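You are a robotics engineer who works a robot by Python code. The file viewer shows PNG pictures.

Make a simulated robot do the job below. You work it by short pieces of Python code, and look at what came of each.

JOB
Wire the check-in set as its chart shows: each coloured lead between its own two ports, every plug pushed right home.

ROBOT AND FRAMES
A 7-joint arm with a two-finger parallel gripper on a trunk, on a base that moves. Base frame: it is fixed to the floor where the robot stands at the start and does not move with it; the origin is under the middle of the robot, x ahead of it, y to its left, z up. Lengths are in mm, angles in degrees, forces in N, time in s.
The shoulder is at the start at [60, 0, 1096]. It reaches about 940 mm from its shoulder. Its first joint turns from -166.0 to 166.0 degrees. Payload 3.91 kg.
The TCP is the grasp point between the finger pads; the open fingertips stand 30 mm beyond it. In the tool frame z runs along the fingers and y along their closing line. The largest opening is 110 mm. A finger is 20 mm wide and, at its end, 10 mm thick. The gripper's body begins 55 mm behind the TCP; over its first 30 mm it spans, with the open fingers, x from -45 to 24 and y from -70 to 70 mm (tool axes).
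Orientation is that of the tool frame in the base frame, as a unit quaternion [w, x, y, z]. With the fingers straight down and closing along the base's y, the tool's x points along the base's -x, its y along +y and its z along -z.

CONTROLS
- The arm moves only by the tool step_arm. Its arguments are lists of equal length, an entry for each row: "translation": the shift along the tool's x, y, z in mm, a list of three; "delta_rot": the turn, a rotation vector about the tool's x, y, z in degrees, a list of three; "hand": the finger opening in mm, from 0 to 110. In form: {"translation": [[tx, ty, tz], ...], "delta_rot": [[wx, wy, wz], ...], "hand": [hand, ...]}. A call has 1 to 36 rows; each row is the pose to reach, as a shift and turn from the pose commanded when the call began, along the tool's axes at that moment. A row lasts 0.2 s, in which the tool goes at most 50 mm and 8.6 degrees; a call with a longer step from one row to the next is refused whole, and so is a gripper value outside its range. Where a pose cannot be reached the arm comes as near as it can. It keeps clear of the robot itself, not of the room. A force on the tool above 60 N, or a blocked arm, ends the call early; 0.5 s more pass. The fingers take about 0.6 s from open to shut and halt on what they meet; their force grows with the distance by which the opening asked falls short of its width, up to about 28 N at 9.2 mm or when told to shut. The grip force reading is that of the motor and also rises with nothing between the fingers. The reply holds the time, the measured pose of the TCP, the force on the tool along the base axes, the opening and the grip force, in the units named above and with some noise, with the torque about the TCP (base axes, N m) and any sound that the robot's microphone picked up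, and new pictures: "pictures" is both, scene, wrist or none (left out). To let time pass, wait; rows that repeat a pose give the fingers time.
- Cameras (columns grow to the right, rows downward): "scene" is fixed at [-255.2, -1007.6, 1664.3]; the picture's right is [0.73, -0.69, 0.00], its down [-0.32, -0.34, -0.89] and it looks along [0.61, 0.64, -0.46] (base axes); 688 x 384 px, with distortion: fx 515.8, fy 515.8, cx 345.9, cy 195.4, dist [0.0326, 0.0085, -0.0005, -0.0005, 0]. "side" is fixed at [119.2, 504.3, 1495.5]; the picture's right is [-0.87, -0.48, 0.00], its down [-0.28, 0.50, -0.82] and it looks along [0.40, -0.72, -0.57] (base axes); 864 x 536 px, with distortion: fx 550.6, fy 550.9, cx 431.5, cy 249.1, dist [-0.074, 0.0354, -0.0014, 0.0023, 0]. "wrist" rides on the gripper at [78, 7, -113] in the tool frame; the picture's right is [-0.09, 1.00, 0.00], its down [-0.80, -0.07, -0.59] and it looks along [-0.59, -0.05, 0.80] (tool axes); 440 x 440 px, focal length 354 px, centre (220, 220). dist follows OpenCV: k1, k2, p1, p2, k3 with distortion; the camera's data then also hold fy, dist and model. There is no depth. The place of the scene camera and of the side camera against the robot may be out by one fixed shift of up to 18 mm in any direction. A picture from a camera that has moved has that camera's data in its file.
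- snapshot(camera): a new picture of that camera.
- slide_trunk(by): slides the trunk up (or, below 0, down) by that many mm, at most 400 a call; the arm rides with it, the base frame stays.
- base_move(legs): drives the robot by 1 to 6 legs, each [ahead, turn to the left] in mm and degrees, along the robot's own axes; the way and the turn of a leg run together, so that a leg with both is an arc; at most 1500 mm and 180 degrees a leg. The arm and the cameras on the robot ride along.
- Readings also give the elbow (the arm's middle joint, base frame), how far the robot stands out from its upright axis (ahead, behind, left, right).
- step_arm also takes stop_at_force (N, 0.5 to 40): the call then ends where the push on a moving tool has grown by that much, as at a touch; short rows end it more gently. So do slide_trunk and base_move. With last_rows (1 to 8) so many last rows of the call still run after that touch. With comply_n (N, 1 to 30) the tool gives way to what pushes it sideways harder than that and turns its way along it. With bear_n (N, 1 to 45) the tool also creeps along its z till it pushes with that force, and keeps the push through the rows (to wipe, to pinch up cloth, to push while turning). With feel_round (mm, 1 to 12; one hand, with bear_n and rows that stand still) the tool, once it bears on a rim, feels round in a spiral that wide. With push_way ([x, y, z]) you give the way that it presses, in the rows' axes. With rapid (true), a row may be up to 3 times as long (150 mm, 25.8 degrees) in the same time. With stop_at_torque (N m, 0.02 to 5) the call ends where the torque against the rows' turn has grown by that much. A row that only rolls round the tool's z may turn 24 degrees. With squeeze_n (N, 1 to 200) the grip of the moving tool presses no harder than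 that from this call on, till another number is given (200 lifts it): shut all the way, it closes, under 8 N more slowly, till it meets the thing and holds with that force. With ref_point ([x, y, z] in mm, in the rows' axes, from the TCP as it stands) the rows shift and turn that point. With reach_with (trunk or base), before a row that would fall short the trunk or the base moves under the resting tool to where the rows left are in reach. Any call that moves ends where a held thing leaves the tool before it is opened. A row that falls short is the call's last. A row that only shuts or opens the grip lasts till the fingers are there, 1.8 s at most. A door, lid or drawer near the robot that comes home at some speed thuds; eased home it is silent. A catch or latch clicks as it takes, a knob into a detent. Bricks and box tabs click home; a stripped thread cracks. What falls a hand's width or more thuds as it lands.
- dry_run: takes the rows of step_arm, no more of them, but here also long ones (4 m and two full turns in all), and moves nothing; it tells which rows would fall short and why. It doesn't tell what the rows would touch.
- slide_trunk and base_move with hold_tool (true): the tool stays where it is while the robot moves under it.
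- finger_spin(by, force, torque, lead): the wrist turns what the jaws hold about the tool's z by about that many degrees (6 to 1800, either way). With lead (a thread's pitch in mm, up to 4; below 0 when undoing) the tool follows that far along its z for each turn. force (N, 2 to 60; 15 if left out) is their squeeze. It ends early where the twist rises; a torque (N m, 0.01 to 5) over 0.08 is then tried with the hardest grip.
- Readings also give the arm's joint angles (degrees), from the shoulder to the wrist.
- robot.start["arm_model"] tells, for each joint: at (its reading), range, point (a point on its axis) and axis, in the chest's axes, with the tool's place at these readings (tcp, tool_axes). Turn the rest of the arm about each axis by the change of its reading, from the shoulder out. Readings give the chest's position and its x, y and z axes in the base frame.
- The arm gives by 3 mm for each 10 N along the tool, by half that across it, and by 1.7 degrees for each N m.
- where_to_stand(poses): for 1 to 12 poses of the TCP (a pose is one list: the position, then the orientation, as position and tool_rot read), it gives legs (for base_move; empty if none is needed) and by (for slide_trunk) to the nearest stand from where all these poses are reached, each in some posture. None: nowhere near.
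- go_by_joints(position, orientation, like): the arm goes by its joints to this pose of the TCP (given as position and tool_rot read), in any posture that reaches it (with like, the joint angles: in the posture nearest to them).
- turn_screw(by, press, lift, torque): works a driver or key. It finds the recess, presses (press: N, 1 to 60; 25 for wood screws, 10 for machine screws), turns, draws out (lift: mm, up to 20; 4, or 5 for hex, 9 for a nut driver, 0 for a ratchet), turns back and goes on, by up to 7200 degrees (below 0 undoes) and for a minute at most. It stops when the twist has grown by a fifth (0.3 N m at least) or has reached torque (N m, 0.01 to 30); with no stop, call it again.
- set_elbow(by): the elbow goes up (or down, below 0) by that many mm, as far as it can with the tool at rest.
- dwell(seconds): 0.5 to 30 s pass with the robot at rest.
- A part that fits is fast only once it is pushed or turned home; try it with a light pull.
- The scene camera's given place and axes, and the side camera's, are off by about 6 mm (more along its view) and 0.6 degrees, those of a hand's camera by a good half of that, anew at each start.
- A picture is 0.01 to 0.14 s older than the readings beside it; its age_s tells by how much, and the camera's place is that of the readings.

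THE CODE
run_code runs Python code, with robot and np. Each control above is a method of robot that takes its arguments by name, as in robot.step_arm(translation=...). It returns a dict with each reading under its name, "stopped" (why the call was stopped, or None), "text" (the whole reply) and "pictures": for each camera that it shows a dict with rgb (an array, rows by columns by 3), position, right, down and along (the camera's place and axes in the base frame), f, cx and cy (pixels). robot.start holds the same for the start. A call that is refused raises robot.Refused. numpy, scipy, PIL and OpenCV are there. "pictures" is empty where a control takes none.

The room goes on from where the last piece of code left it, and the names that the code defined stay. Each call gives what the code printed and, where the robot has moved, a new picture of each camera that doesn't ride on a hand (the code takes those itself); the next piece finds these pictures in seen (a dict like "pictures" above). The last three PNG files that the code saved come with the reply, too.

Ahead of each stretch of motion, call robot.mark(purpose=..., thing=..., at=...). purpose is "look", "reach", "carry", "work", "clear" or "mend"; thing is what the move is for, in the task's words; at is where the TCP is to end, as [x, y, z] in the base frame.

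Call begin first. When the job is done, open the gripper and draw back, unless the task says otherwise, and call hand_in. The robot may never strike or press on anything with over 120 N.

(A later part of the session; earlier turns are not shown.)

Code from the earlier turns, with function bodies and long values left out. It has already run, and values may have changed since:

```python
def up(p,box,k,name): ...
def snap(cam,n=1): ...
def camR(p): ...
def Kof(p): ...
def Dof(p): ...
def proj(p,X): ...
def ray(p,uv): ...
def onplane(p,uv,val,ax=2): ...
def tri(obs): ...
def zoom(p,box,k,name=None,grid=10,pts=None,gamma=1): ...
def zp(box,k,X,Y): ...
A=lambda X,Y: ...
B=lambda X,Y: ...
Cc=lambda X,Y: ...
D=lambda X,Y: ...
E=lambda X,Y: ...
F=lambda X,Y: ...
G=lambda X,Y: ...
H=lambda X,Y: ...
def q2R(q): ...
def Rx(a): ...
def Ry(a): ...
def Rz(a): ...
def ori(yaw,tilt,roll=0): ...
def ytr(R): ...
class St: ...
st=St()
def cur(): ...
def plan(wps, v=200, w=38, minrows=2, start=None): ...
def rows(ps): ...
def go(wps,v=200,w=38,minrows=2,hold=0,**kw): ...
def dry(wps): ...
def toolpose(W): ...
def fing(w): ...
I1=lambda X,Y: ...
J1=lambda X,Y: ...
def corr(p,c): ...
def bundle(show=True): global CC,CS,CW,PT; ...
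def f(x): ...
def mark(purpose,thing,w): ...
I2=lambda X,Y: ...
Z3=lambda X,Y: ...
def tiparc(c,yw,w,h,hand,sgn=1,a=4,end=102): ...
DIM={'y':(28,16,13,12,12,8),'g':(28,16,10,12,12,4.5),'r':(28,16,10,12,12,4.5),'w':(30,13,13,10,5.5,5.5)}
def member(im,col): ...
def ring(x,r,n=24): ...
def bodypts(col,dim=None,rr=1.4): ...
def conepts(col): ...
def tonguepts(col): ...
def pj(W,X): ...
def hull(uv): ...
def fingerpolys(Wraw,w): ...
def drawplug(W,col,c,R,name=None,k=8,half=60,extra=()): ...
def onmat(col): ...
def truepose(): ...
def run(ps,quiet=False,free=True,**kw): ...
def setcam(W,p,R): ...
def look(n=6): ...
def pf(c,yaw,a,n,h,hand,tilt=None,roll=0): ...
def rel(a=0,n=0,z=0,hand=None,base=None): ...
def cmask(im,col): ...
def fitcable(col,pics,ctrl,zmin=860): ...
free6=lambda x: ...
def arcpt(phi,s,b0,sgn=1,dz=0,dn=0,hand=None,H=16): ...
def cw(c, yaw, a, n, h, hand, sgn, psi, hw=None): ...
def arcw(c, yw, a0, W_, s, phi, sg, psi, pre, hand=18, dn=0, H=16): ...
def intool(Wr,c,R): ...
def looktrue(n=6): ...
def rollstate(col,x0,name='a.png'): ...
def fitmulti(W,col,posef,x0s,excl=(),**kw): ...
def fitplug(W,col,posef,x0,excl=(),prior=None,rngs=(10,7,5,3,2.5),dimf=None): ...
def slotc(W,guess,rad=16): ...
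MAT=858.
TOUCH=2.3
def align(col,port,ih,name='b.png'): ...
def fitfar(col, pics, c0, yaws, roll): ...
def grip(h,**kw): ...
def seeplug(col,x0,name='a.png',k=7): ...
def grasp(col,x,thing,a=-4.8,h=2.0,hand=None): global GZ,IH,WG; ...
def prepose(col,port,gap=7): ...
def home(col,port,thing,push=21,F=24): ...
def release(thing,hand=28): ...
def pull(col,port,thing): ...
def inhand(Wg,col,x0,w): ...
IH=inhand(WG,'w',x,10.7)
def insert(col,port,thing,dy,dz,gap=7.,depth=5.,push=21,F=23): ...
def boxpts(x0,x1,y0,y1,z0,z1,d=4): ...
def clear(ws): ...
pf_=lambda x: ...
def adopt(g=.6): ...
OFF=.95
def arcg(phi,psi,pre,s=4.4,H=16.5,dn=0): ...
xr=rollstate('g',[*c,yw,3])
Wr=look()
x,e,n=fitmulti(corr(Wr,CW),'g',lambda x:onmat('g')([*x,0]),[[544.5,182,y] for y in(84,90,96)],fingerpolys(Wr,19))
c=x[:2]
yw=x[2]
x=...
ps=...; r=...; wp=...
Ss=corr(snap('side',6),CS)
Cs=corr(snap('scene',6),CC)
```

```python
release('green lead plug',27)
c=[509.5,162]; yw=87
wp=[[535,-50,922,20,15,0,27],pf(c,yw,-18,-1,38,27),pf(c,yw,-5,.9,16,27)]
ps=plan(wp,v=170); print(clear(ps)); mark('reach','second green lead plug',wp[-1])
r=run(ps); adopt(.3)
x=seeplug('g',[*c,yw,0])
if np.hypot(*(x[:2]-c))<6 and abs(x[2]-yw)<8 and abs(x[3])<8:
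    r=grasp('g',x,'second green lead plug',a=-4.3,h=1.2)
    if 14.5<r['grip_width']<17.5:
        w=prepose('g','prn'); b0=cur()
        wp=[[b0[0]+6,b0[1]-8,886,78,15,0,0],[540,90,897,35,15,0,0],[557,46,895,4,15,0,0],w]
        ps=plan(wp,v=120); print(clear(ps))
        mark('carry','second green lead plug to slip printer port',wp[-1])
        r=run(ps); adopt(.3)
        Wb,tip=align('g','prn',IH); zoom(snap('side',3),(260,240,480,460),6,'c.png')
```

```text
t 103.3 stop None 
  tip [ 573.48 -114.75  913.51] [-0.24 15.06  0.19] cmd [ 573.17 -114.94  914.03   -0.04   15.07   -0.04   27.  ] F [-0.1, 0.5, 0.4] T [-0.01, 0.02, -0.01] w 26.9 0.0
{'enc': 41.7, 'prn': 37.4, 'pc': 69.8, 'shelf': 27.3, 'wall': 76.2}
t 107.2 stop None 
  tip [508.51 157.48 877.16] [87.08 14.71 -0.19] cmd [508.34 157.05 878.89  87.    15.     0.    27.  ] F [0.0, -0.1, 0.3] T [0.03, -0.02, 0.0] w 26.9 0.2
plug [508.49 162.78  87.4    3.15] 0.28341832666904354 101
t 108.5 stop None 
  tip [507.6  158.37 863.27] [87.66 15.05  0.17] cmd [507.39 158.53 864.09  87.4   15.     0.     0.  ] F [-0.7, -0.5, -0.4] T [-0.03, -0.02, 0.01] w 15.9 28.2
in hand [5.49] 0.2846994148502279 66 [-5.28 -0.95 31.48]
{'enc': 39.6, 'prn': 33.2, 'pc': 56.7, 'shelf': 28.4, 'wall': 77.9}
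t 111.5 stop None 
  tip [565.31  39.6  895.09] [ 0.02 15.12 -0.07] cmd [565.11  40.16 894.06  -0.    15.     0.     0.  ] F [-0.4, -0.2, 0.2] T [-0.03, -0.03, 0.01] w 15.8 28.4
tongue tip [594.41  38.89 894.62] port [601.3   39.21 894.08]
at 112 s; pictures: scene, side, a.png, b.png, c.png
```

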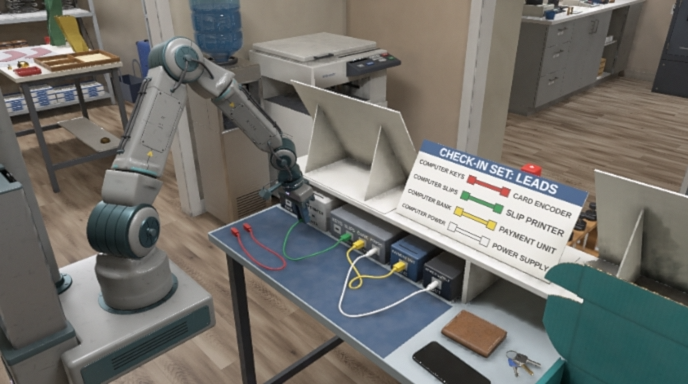

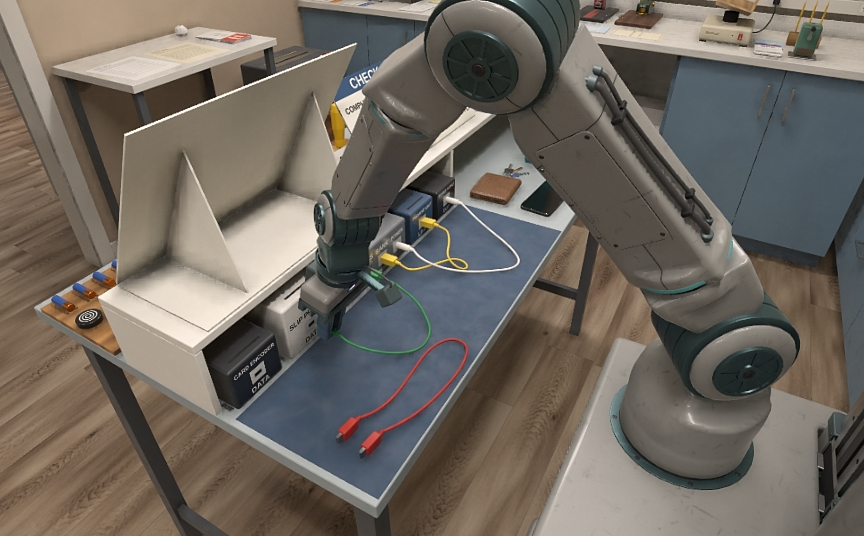

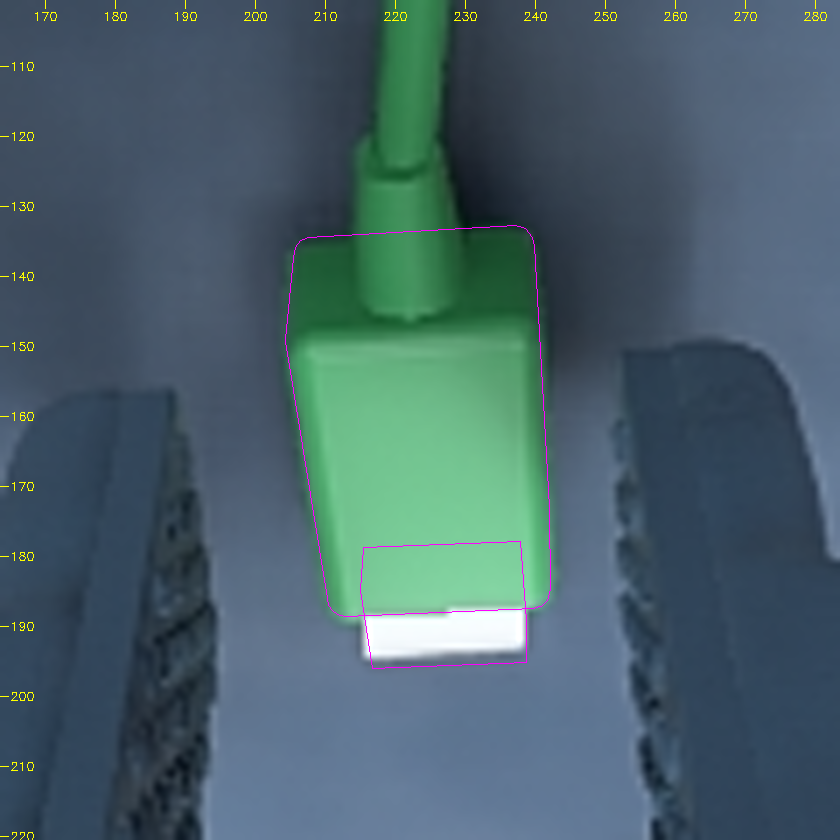

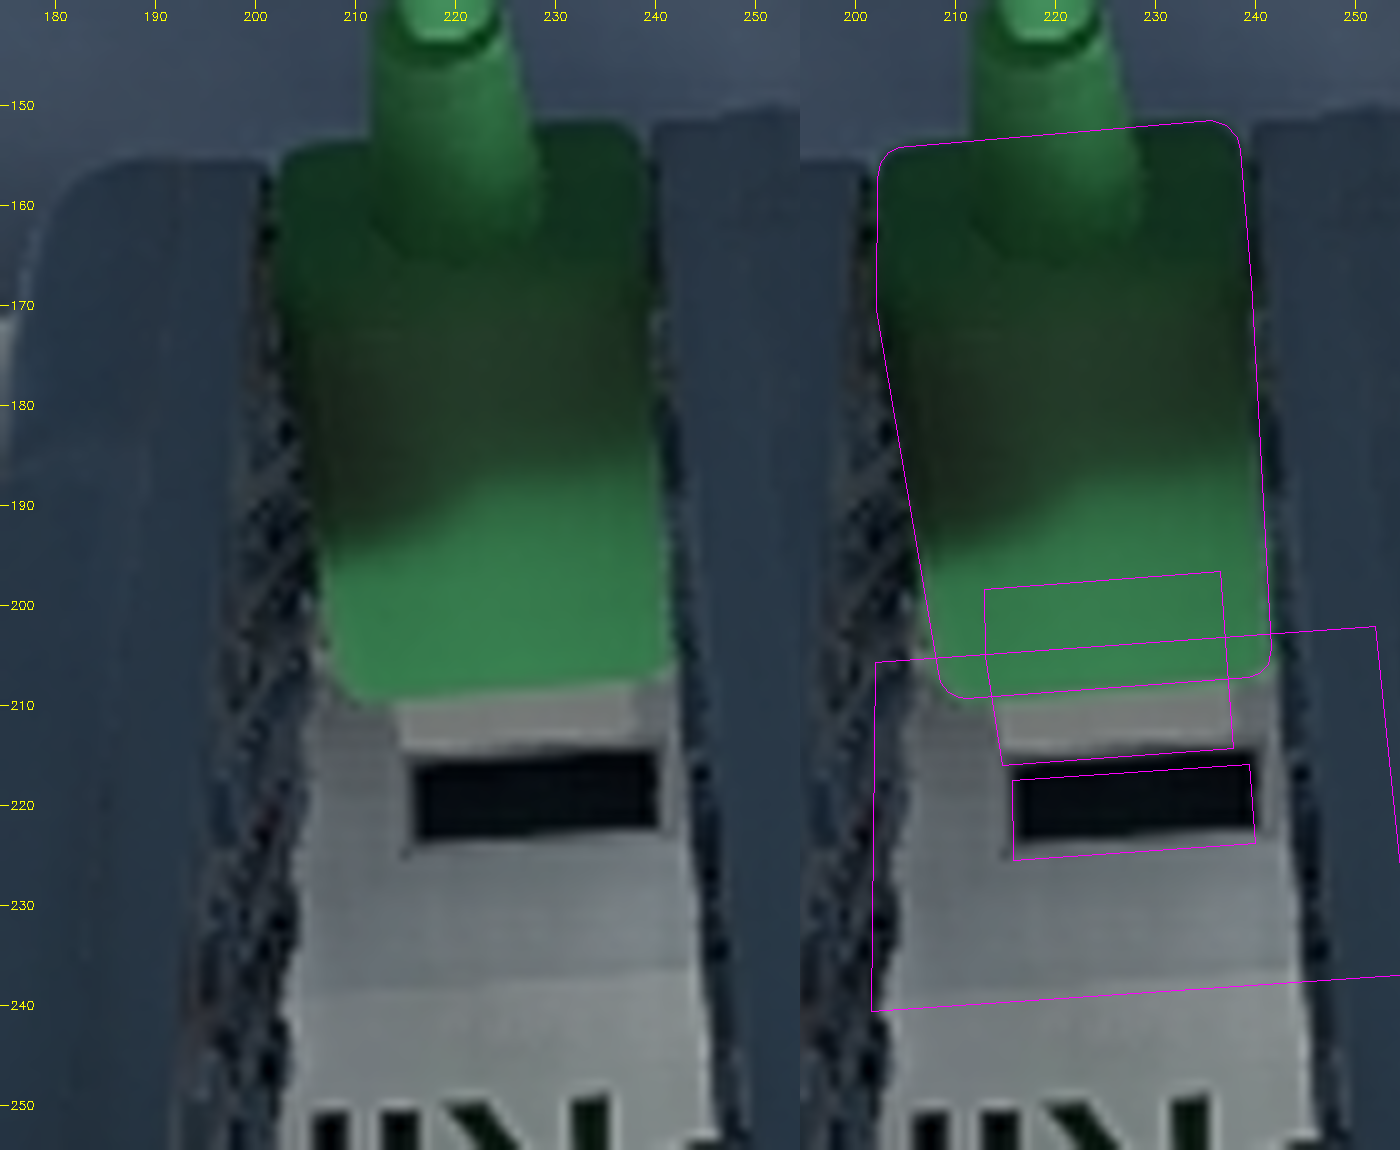

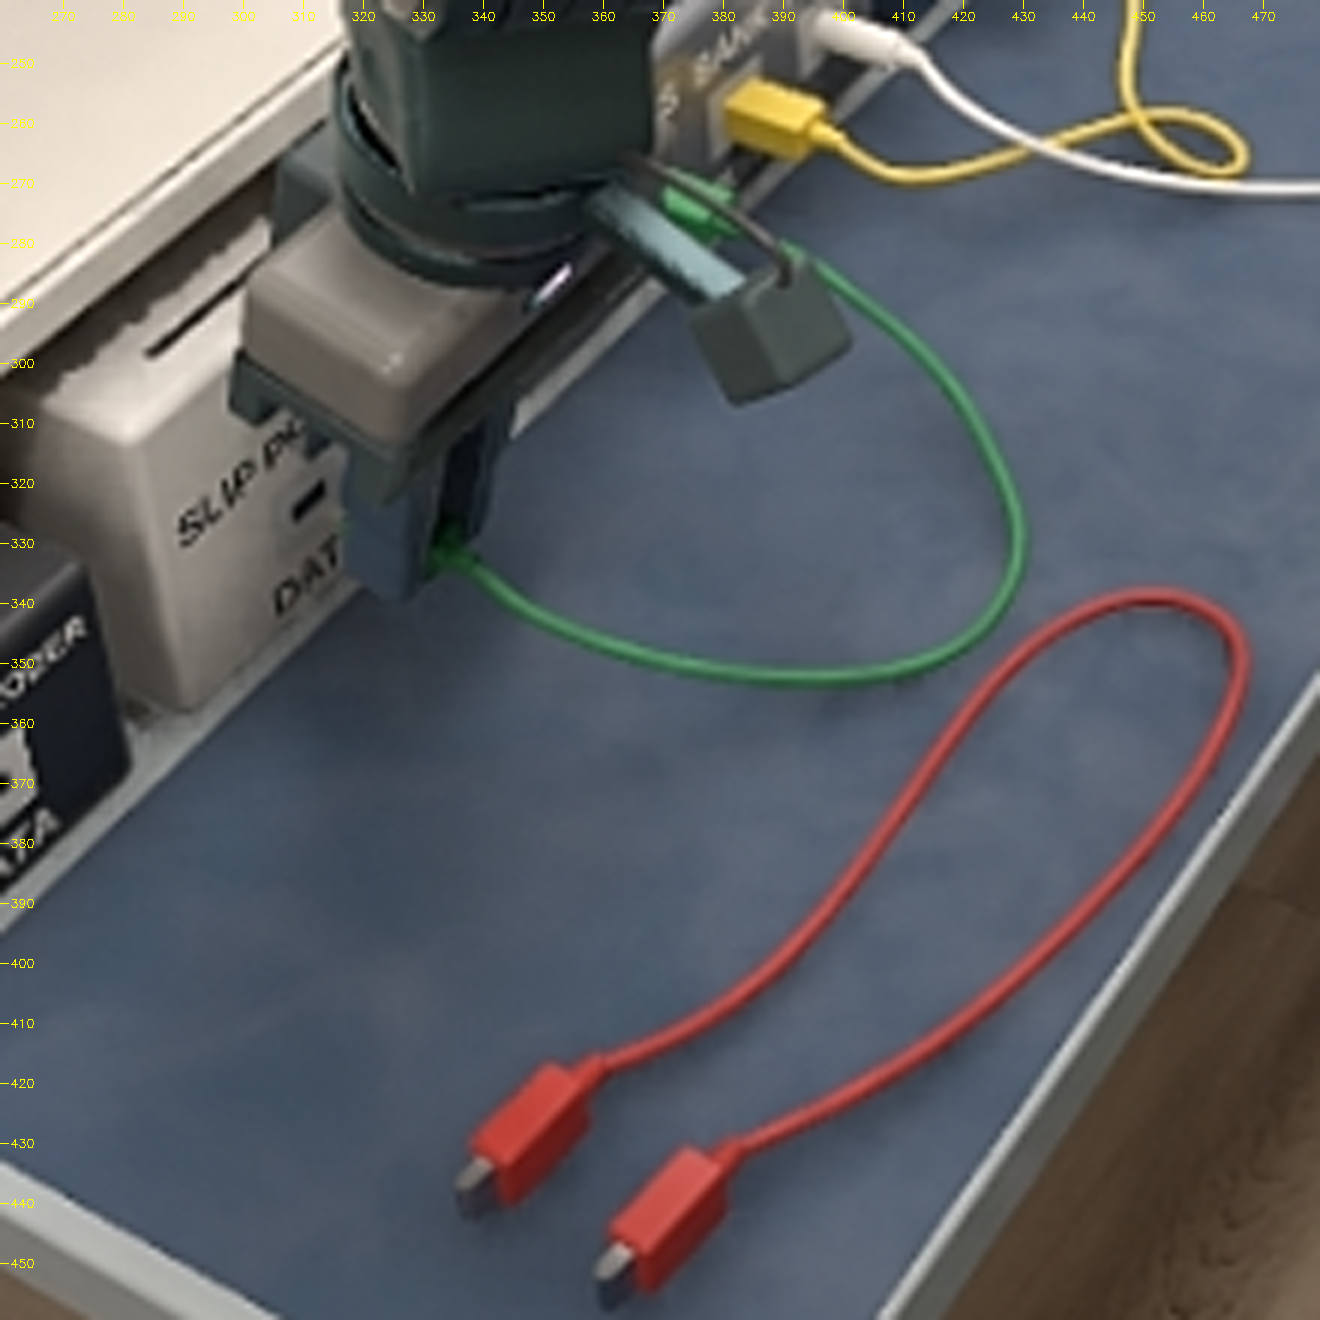

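```python
insert('g','prn','second green lead plug into slip printer port',0.6,-1.2,gap=7,push=19,F=22)
Ss=corr(snap('side',6),CS); Cs=corr(snap('scene',6),CC); xs=fitfar('r',[Ss,Cs],[444,157],[82,88],90); xs=fitfar('r',[Ss,Cs],[404,160],[82,88],90)
```

```text
t 112.9 stop None 
  tip [574.81  40.21 893.2 ] [ 0.07 14.83 -0.06] cmd [577.22  40.44 893.45   0.01  15.05  -0.03   0.  ] F [-3.3, 0.0, 1.0] T [-0.03, 0.04, -0.01] w 15.8 28.2
t 114.9 stop stopped in row 7: the force on the tool changed by as much as was asked; the commanded pose now lies on the row's line, as far along as the tool got 
  tip [582.65  39.8  893.89] [-0.02 14.07 -0.12] cmd [596.22  40.44 893.65   0.01  15.05  -0.03   0.  ] F [-6.0, -0.8, 3.4] T [-0.04, 0.05, -0.09] w 15.8 27.8
    {'heard': 'snap'}
tongue tip [612.33  38.91 893.98] port [601.3   39.21 894.08]
t 115.8 stop None 
  tip [582.43  40.35 893.07] [ 0.03 15.14 -0.1 ] cmd [578.14  39.85 894.02   0.01  15.05  -0.03   0.  ] F [3.1, -0.1, -0.3] T [-0.03, -0.08, -0.01] w 15.8 28.1
tongue tip [607.33  38.91 893.98] port [601.3   39.21 894.08]
[443.5  155.68  84.78] 0.22904222522394335 34
[444.9  160.01  84.11] 0.2432937991462056 15
[403.67 158.99  84.21] 0.23647613704419018 33
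[404.6  162.02  83.74] 0.16217433568058298 15
at 116 s; pictures: scene, side, a.png, b.png
```

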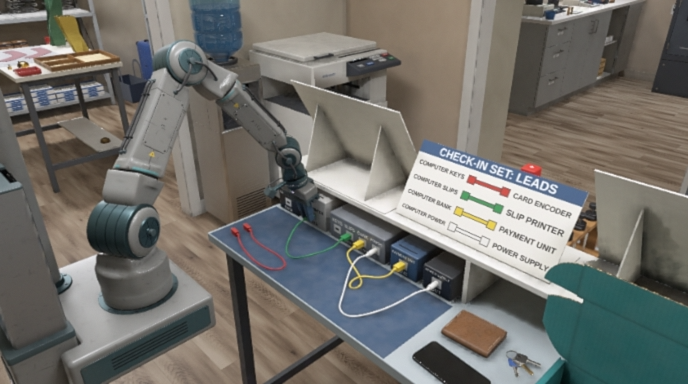

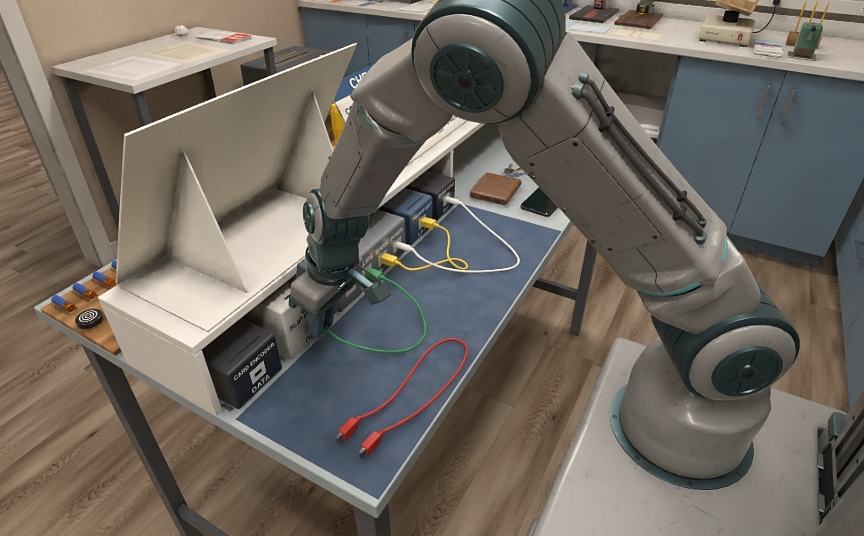

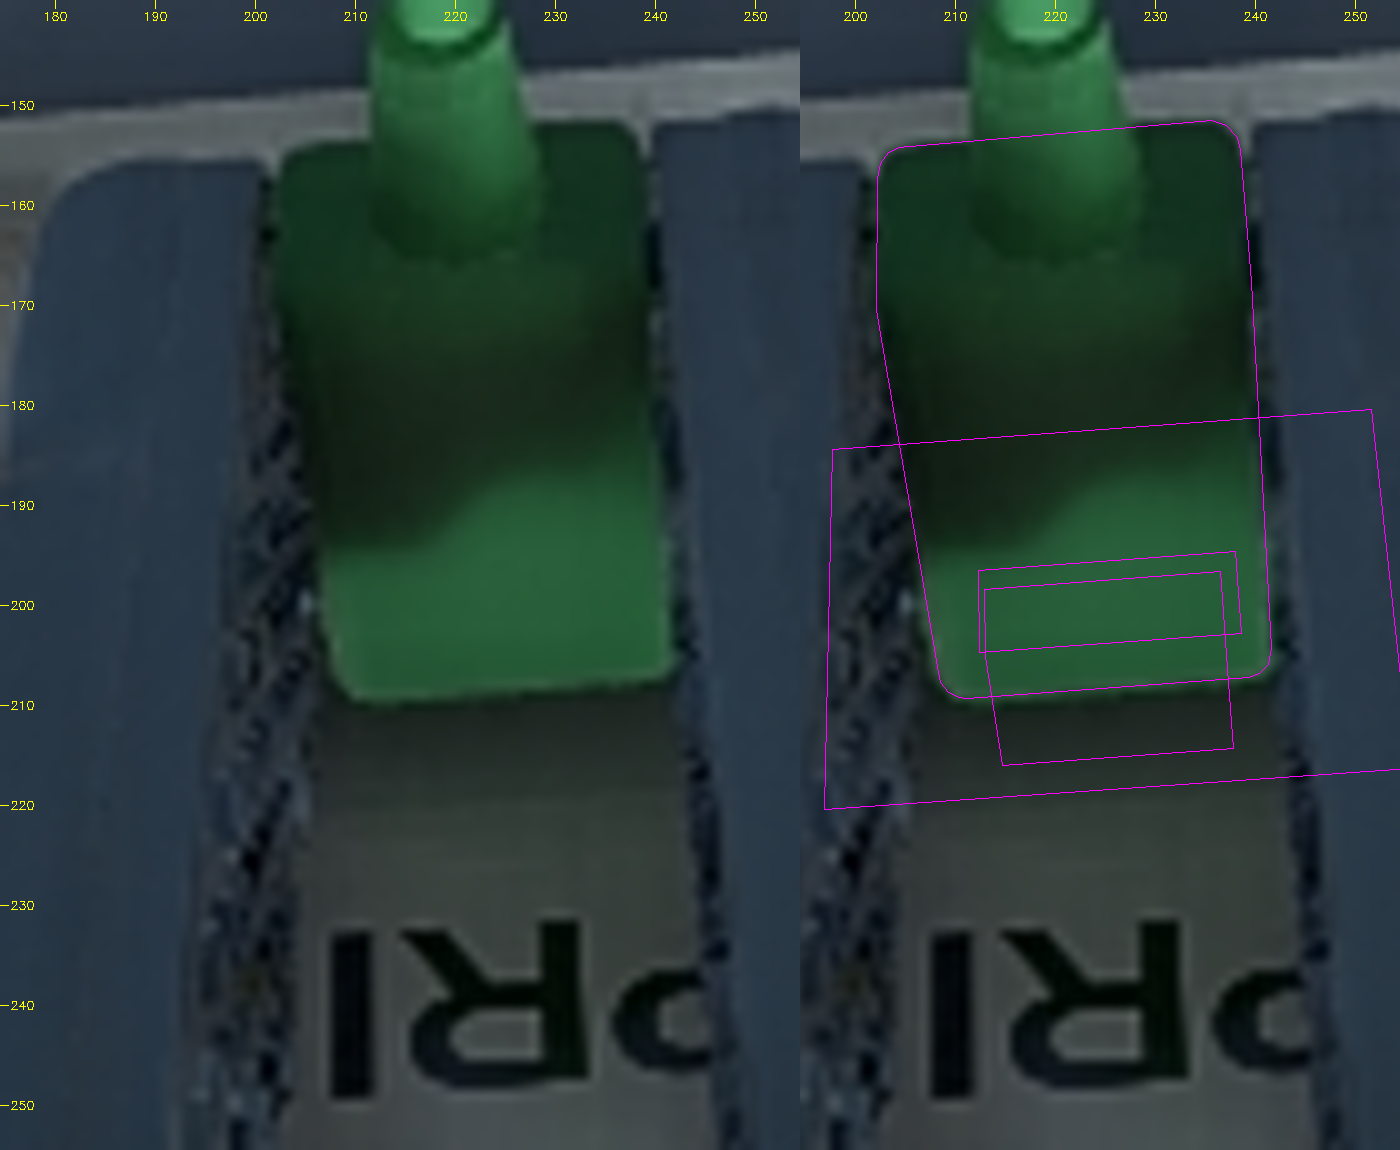

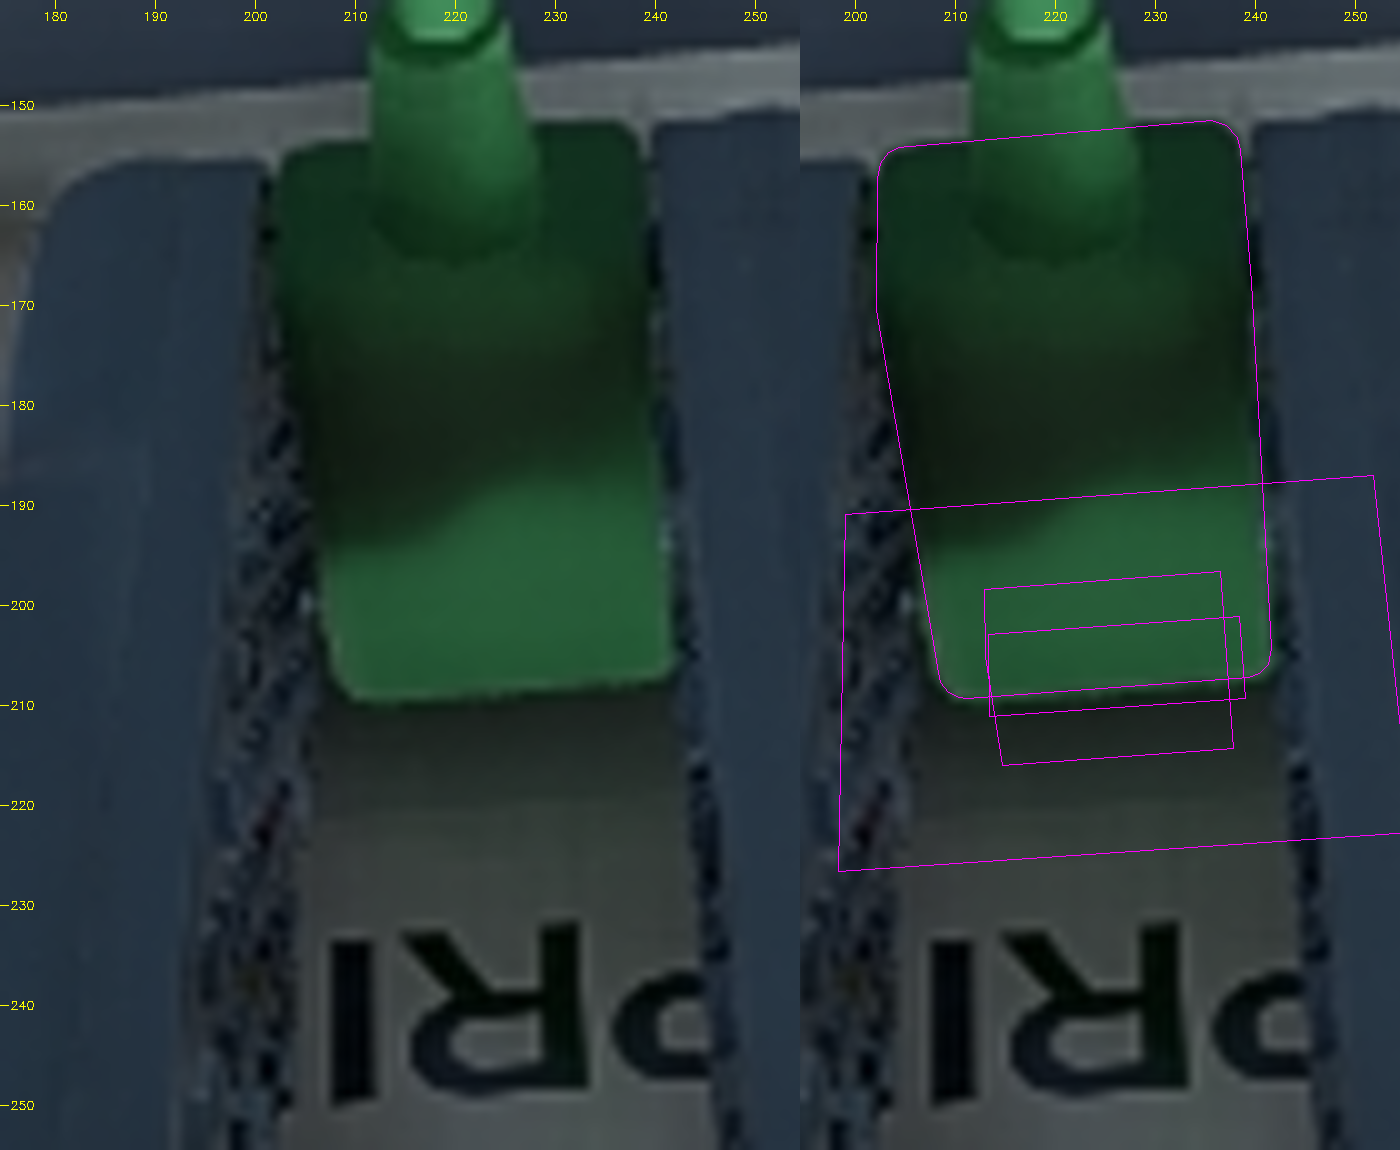

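```python
release('second green lead plug',27)
c=[445.5,158.3]; yw=84.5; a1=-10.5; s=4.3; n1=5.5-s+OFF-.4
wp=[[530,62,920,22,15,3,19],cw(c,yw,a1-6,n1-2,38,19,1,11,hw=9.5),cw(c,yw,a1,n1,22.5,19,1,12,hw=9.5)]
ps=plan(wp,v=150); ps=[(p,R,27. if i<4 else 19.) for i,(p,R,h) in enumerate(ps)]; print(clear(ps))
mark('reach','red lead plug',wp[-1])
r=run(ps); adopt(.4)
x=seeplug('r',[*c,yw,90],'b.png')
if np.hypot(*(x[:2]-c))<5 and abs(x[2]-yw)<5:
    c=x[:2]; yw=(x[2]+yw)/2
    wp=[cw(c,yw,a1,n1,19,19,1,12,hw=9.5),cw(c,yw,a1,n1,14.0,19,1,12,hw=9.5)]
    mark('work','red lead plug',wp[-1]); r=go(wp,v=22,free=False)
    xr=rollstate('r',[*c,yw,90])
```

```text
t 117.2 stop None 
  tip [574.49  40.32 912.82] [ 0.01 15.3  -0.08] cmd [573.42  40.01 913.73   0.01  15.05  -0.03  27.  ] F [1.0, -0.4, -0.3] T [0.02, 0.0, -0.04] w 26.9 0.0
{'enc': 75.5, 'prn': 51.2, 'pc': 70.7, 'shelf': 26.1, 'wall': 107.5}
t 121.0 stop None 
  tip [453.28 156.6  884.56] [84.73 15.15 12.19] cmd [453.46 156.69 883.36  84.5   15.    12.    19.  ] F [-0.4, 0.7, -0.3] T [0.01, -0.02, 0.01] w 19.0 0.0
plug [444.85 157.57  84.46  89.03] 0.2600133549750471 78
t 122.1 stop None 
  tip [453.51 155.93 877.2 ] [84.63 15.14 12.37] cmd [452.81 155.96 874.86  84.48  15.    12.    19.  ] F [-0.7, 1.0, 6.4] T [0.01, 0.12, 0.01] w 19.2 0.8
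[445.45 158.3   84.71  88.67] 0.30106142691956067 69
  finger corners in plug frame [array([-11.25,  10.36,  -1.47]), array([-11.28,   5.81,  17.19])]
at 122 s; pictures: scene, side, b.png, a.png
```

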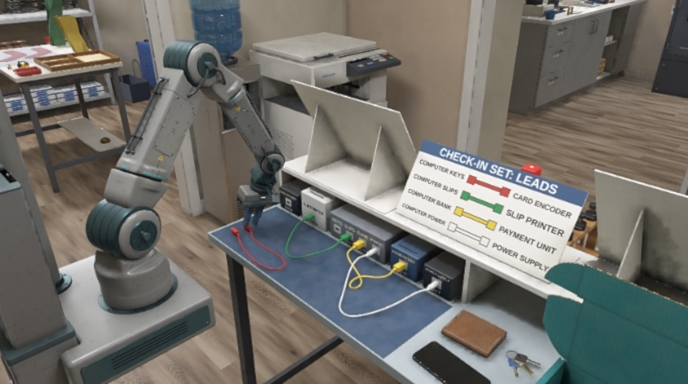

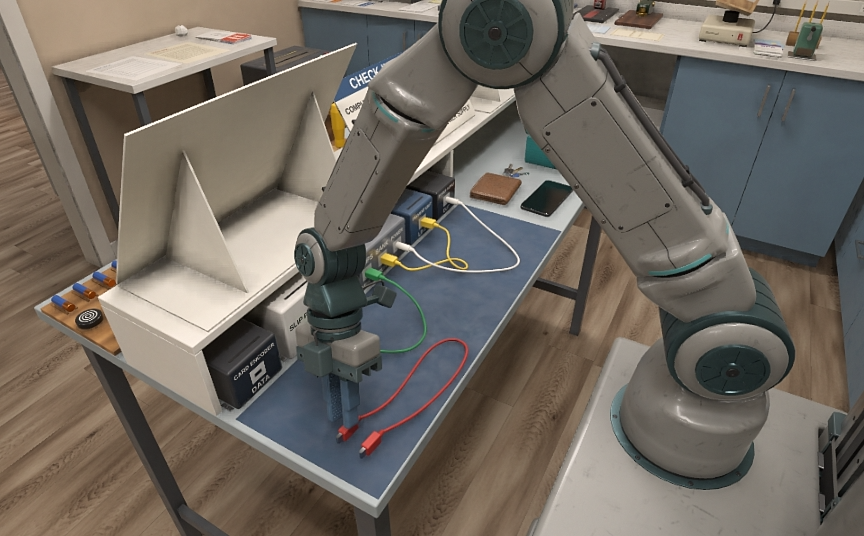

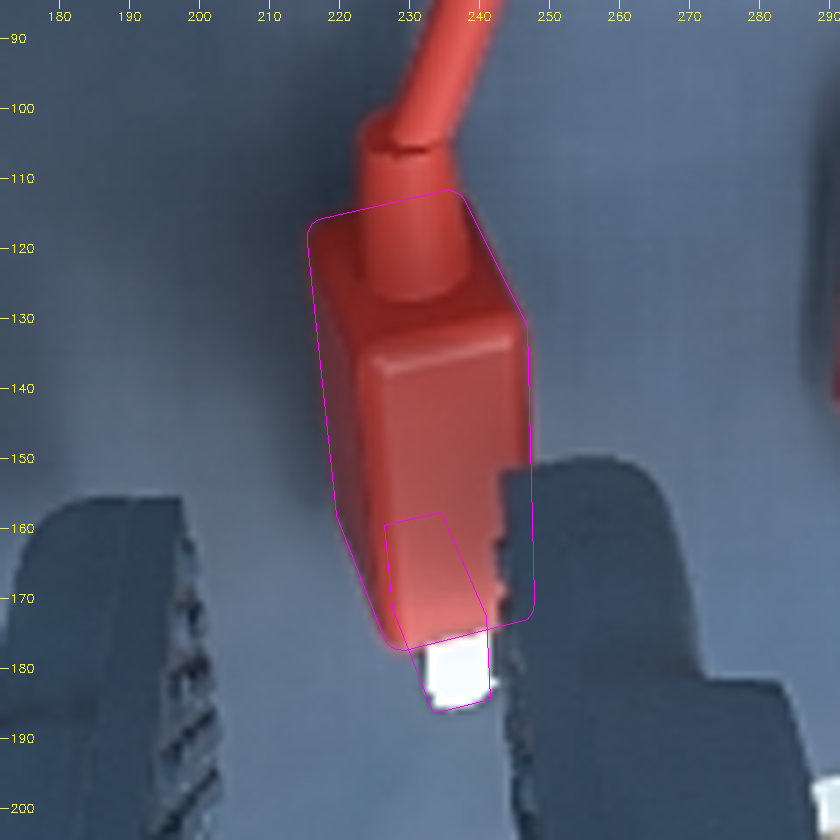

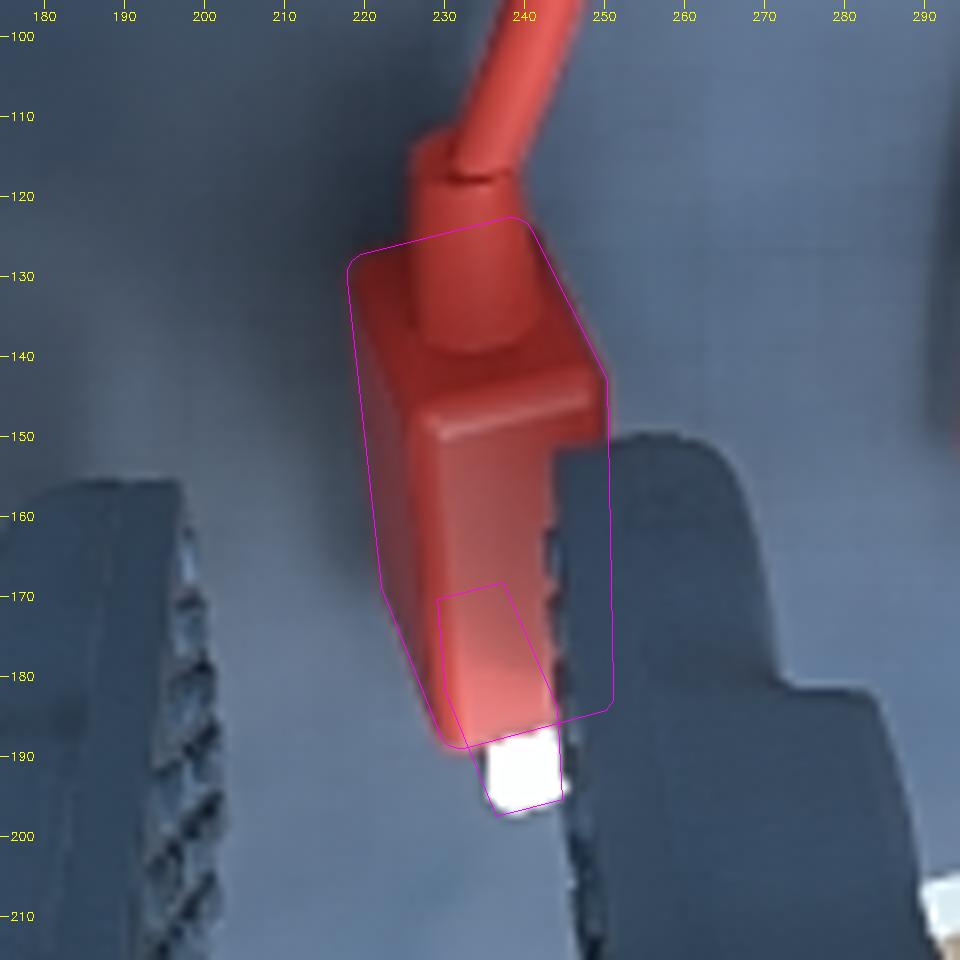

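```python
wp=[arcg(15,13,2.3,s=3.7,dn=.8),arcg(30,15,2.2,s=3.7,dn=.8),arcg(43,17,1.8,s=3.7,dn=.6)]
mark('work','red lead plug',wp[-1])
r=go(wp,v=18,free=False)
Wq=looktrue(); x0=fitmulti(corr(Wq,CW),'r',onmat('r'),[[c[0]-d,c[1],yw,ro] for d,ro in[(0,90),(8,45),(6,20),(6,0)]],fingerpolys(Wq,19))[0]
xr=rollstate('r',x0); zoom(snap('side',3),(300,320,480,480),6,'b.png')
```

```text
t 123.6 stop None 
  tip [442.53 157.47 873.2 ] [84.69 14.97 17.15] cmd [440.94 157.11 873.04  84.48  15.    17.    19.  ] F [-0.3, -0.2, 0.3] T [0.01, 0.02, -0.01] w 19.0 0.2
[441.31 159.24  83.4   39.46] 0.31878936126544666 79
  finger corners in plug frame [array([-11.49,  10.07,  -0.67]), array([-11.08,  -7.5 ,   6.54])]
at 124 s; pictures: scene, side, a.png, b.png
```

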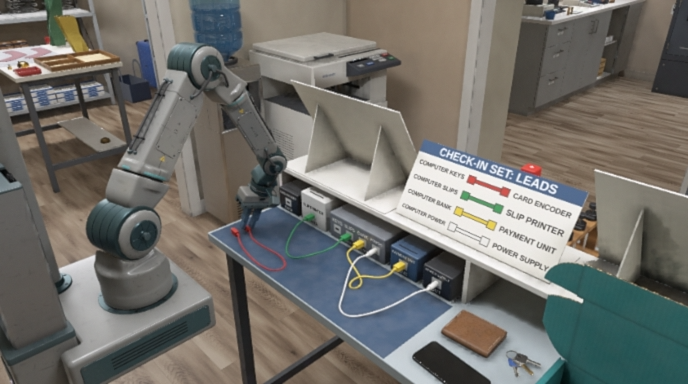

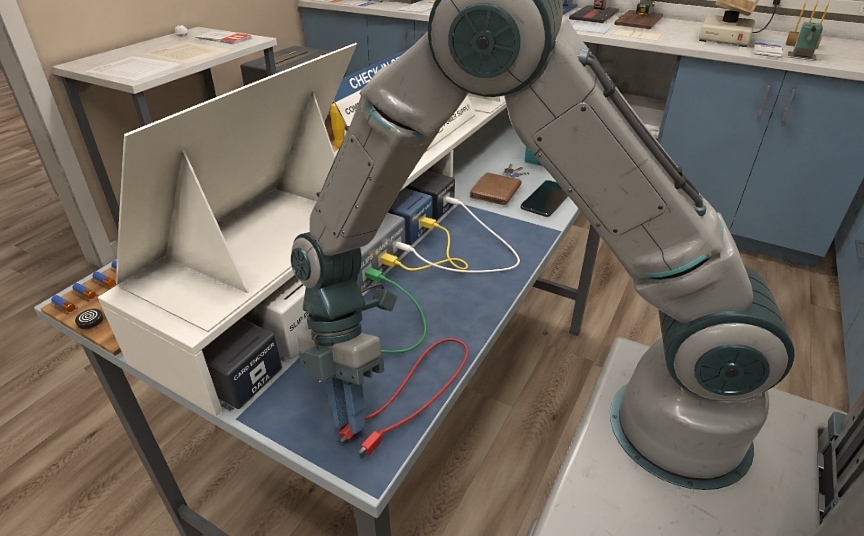

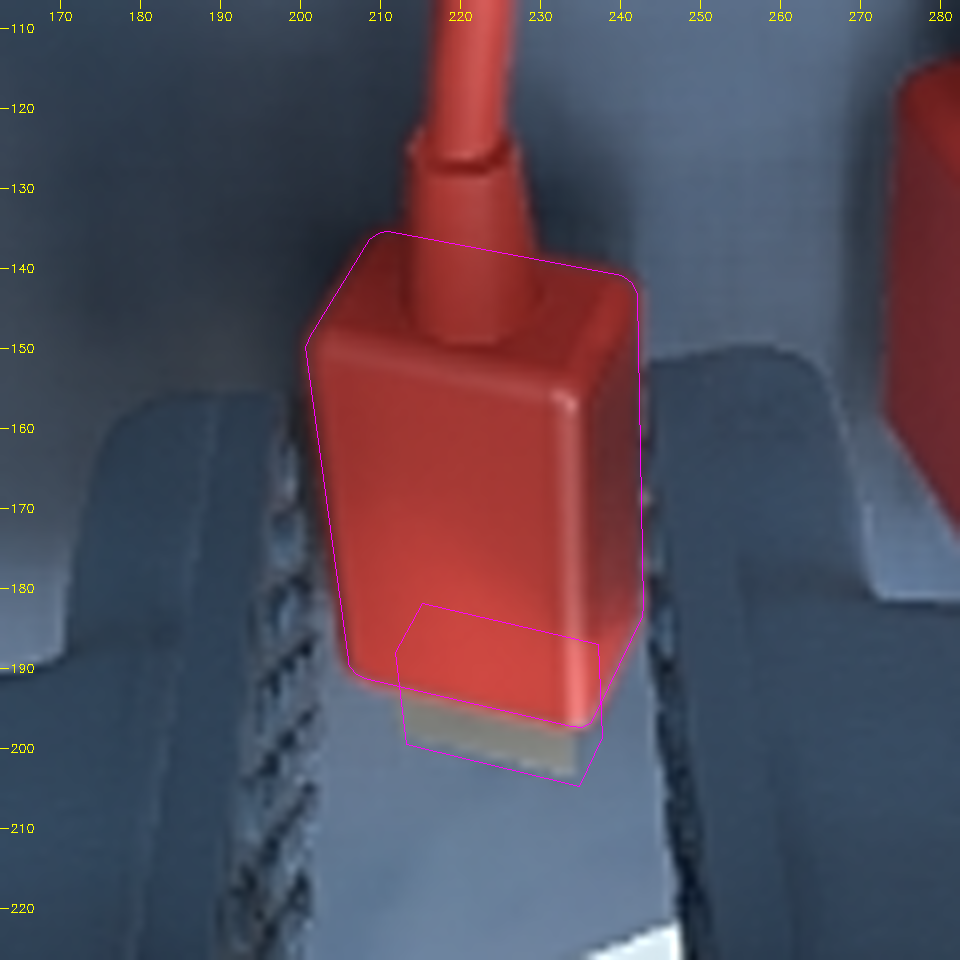

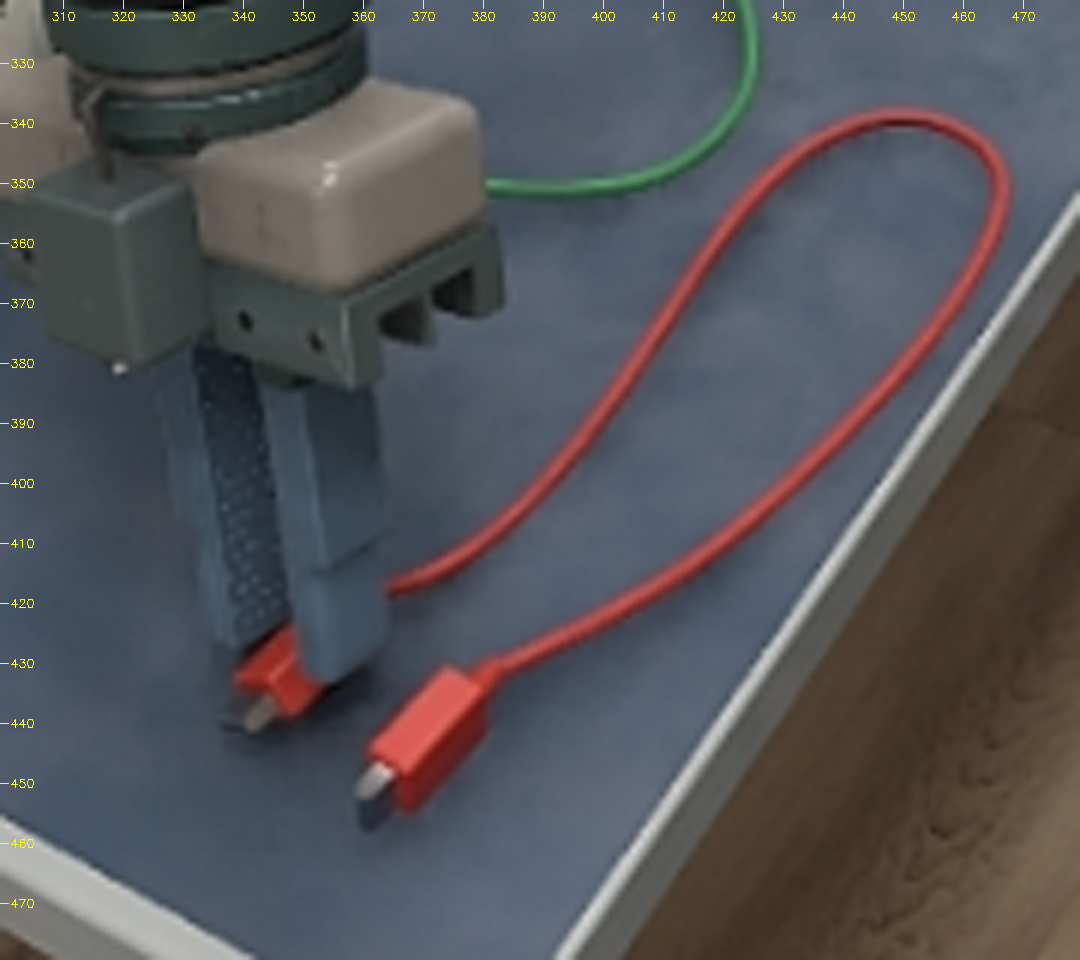

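```python
st.p=st.p+.5*(st.tp-st.p)
q=st.p+st.R@[10,9.5,30]; cq=q[:2]; hq=q[2]-MAT-TOUCH; print(q,hq); yw=84.
wp=[cw(cq,yw,0,2.2,9.3,19,1,15,hw=9.5),cw(cq,yw,-.7,4.5,5.3,19,1,8,hw=9.5),cw(cq,yw,-2.2,6.3,1.3,19,1,0,hw=9.5)]
mark('work','red lead plug',wp[-1])
r=go(wp,v=14,w=20)
Wq=looktrue(); x0=fitmulti(corr(Wq,CW),'r',onmat('r'),[[cur()[0]+1,159.5,yw,ro] for ro in(0,20,40,90)],fingerpolys(Wq,19))[0]
xr=rollstate('r',x0); zoom(snap('side',3),(300,320,480,480),6,'b.png')
```

```text
[431.06 148.64 873.41] 13.109410177671247
t 125.4 stop None 
  tip [434.98 154.55 864.14] [83.94 14.93  0.08] cmd [435.02 155.72 864.19  84.    15.     0.    19.  ] F [-0.5, 0.1, -0.7] T [0.01, 0.0, 0.01] w 18.9 0.2
[436.57 159.46  82.43   7.29] 0.4045917528957448 74
  finger corners in plug frame [array([-14.98,   9.64,  -4.39]), array([-14.49,  -9.1 ,  -2.02])]
at 126 s; pictures: scene, side, a.png, b.png
```

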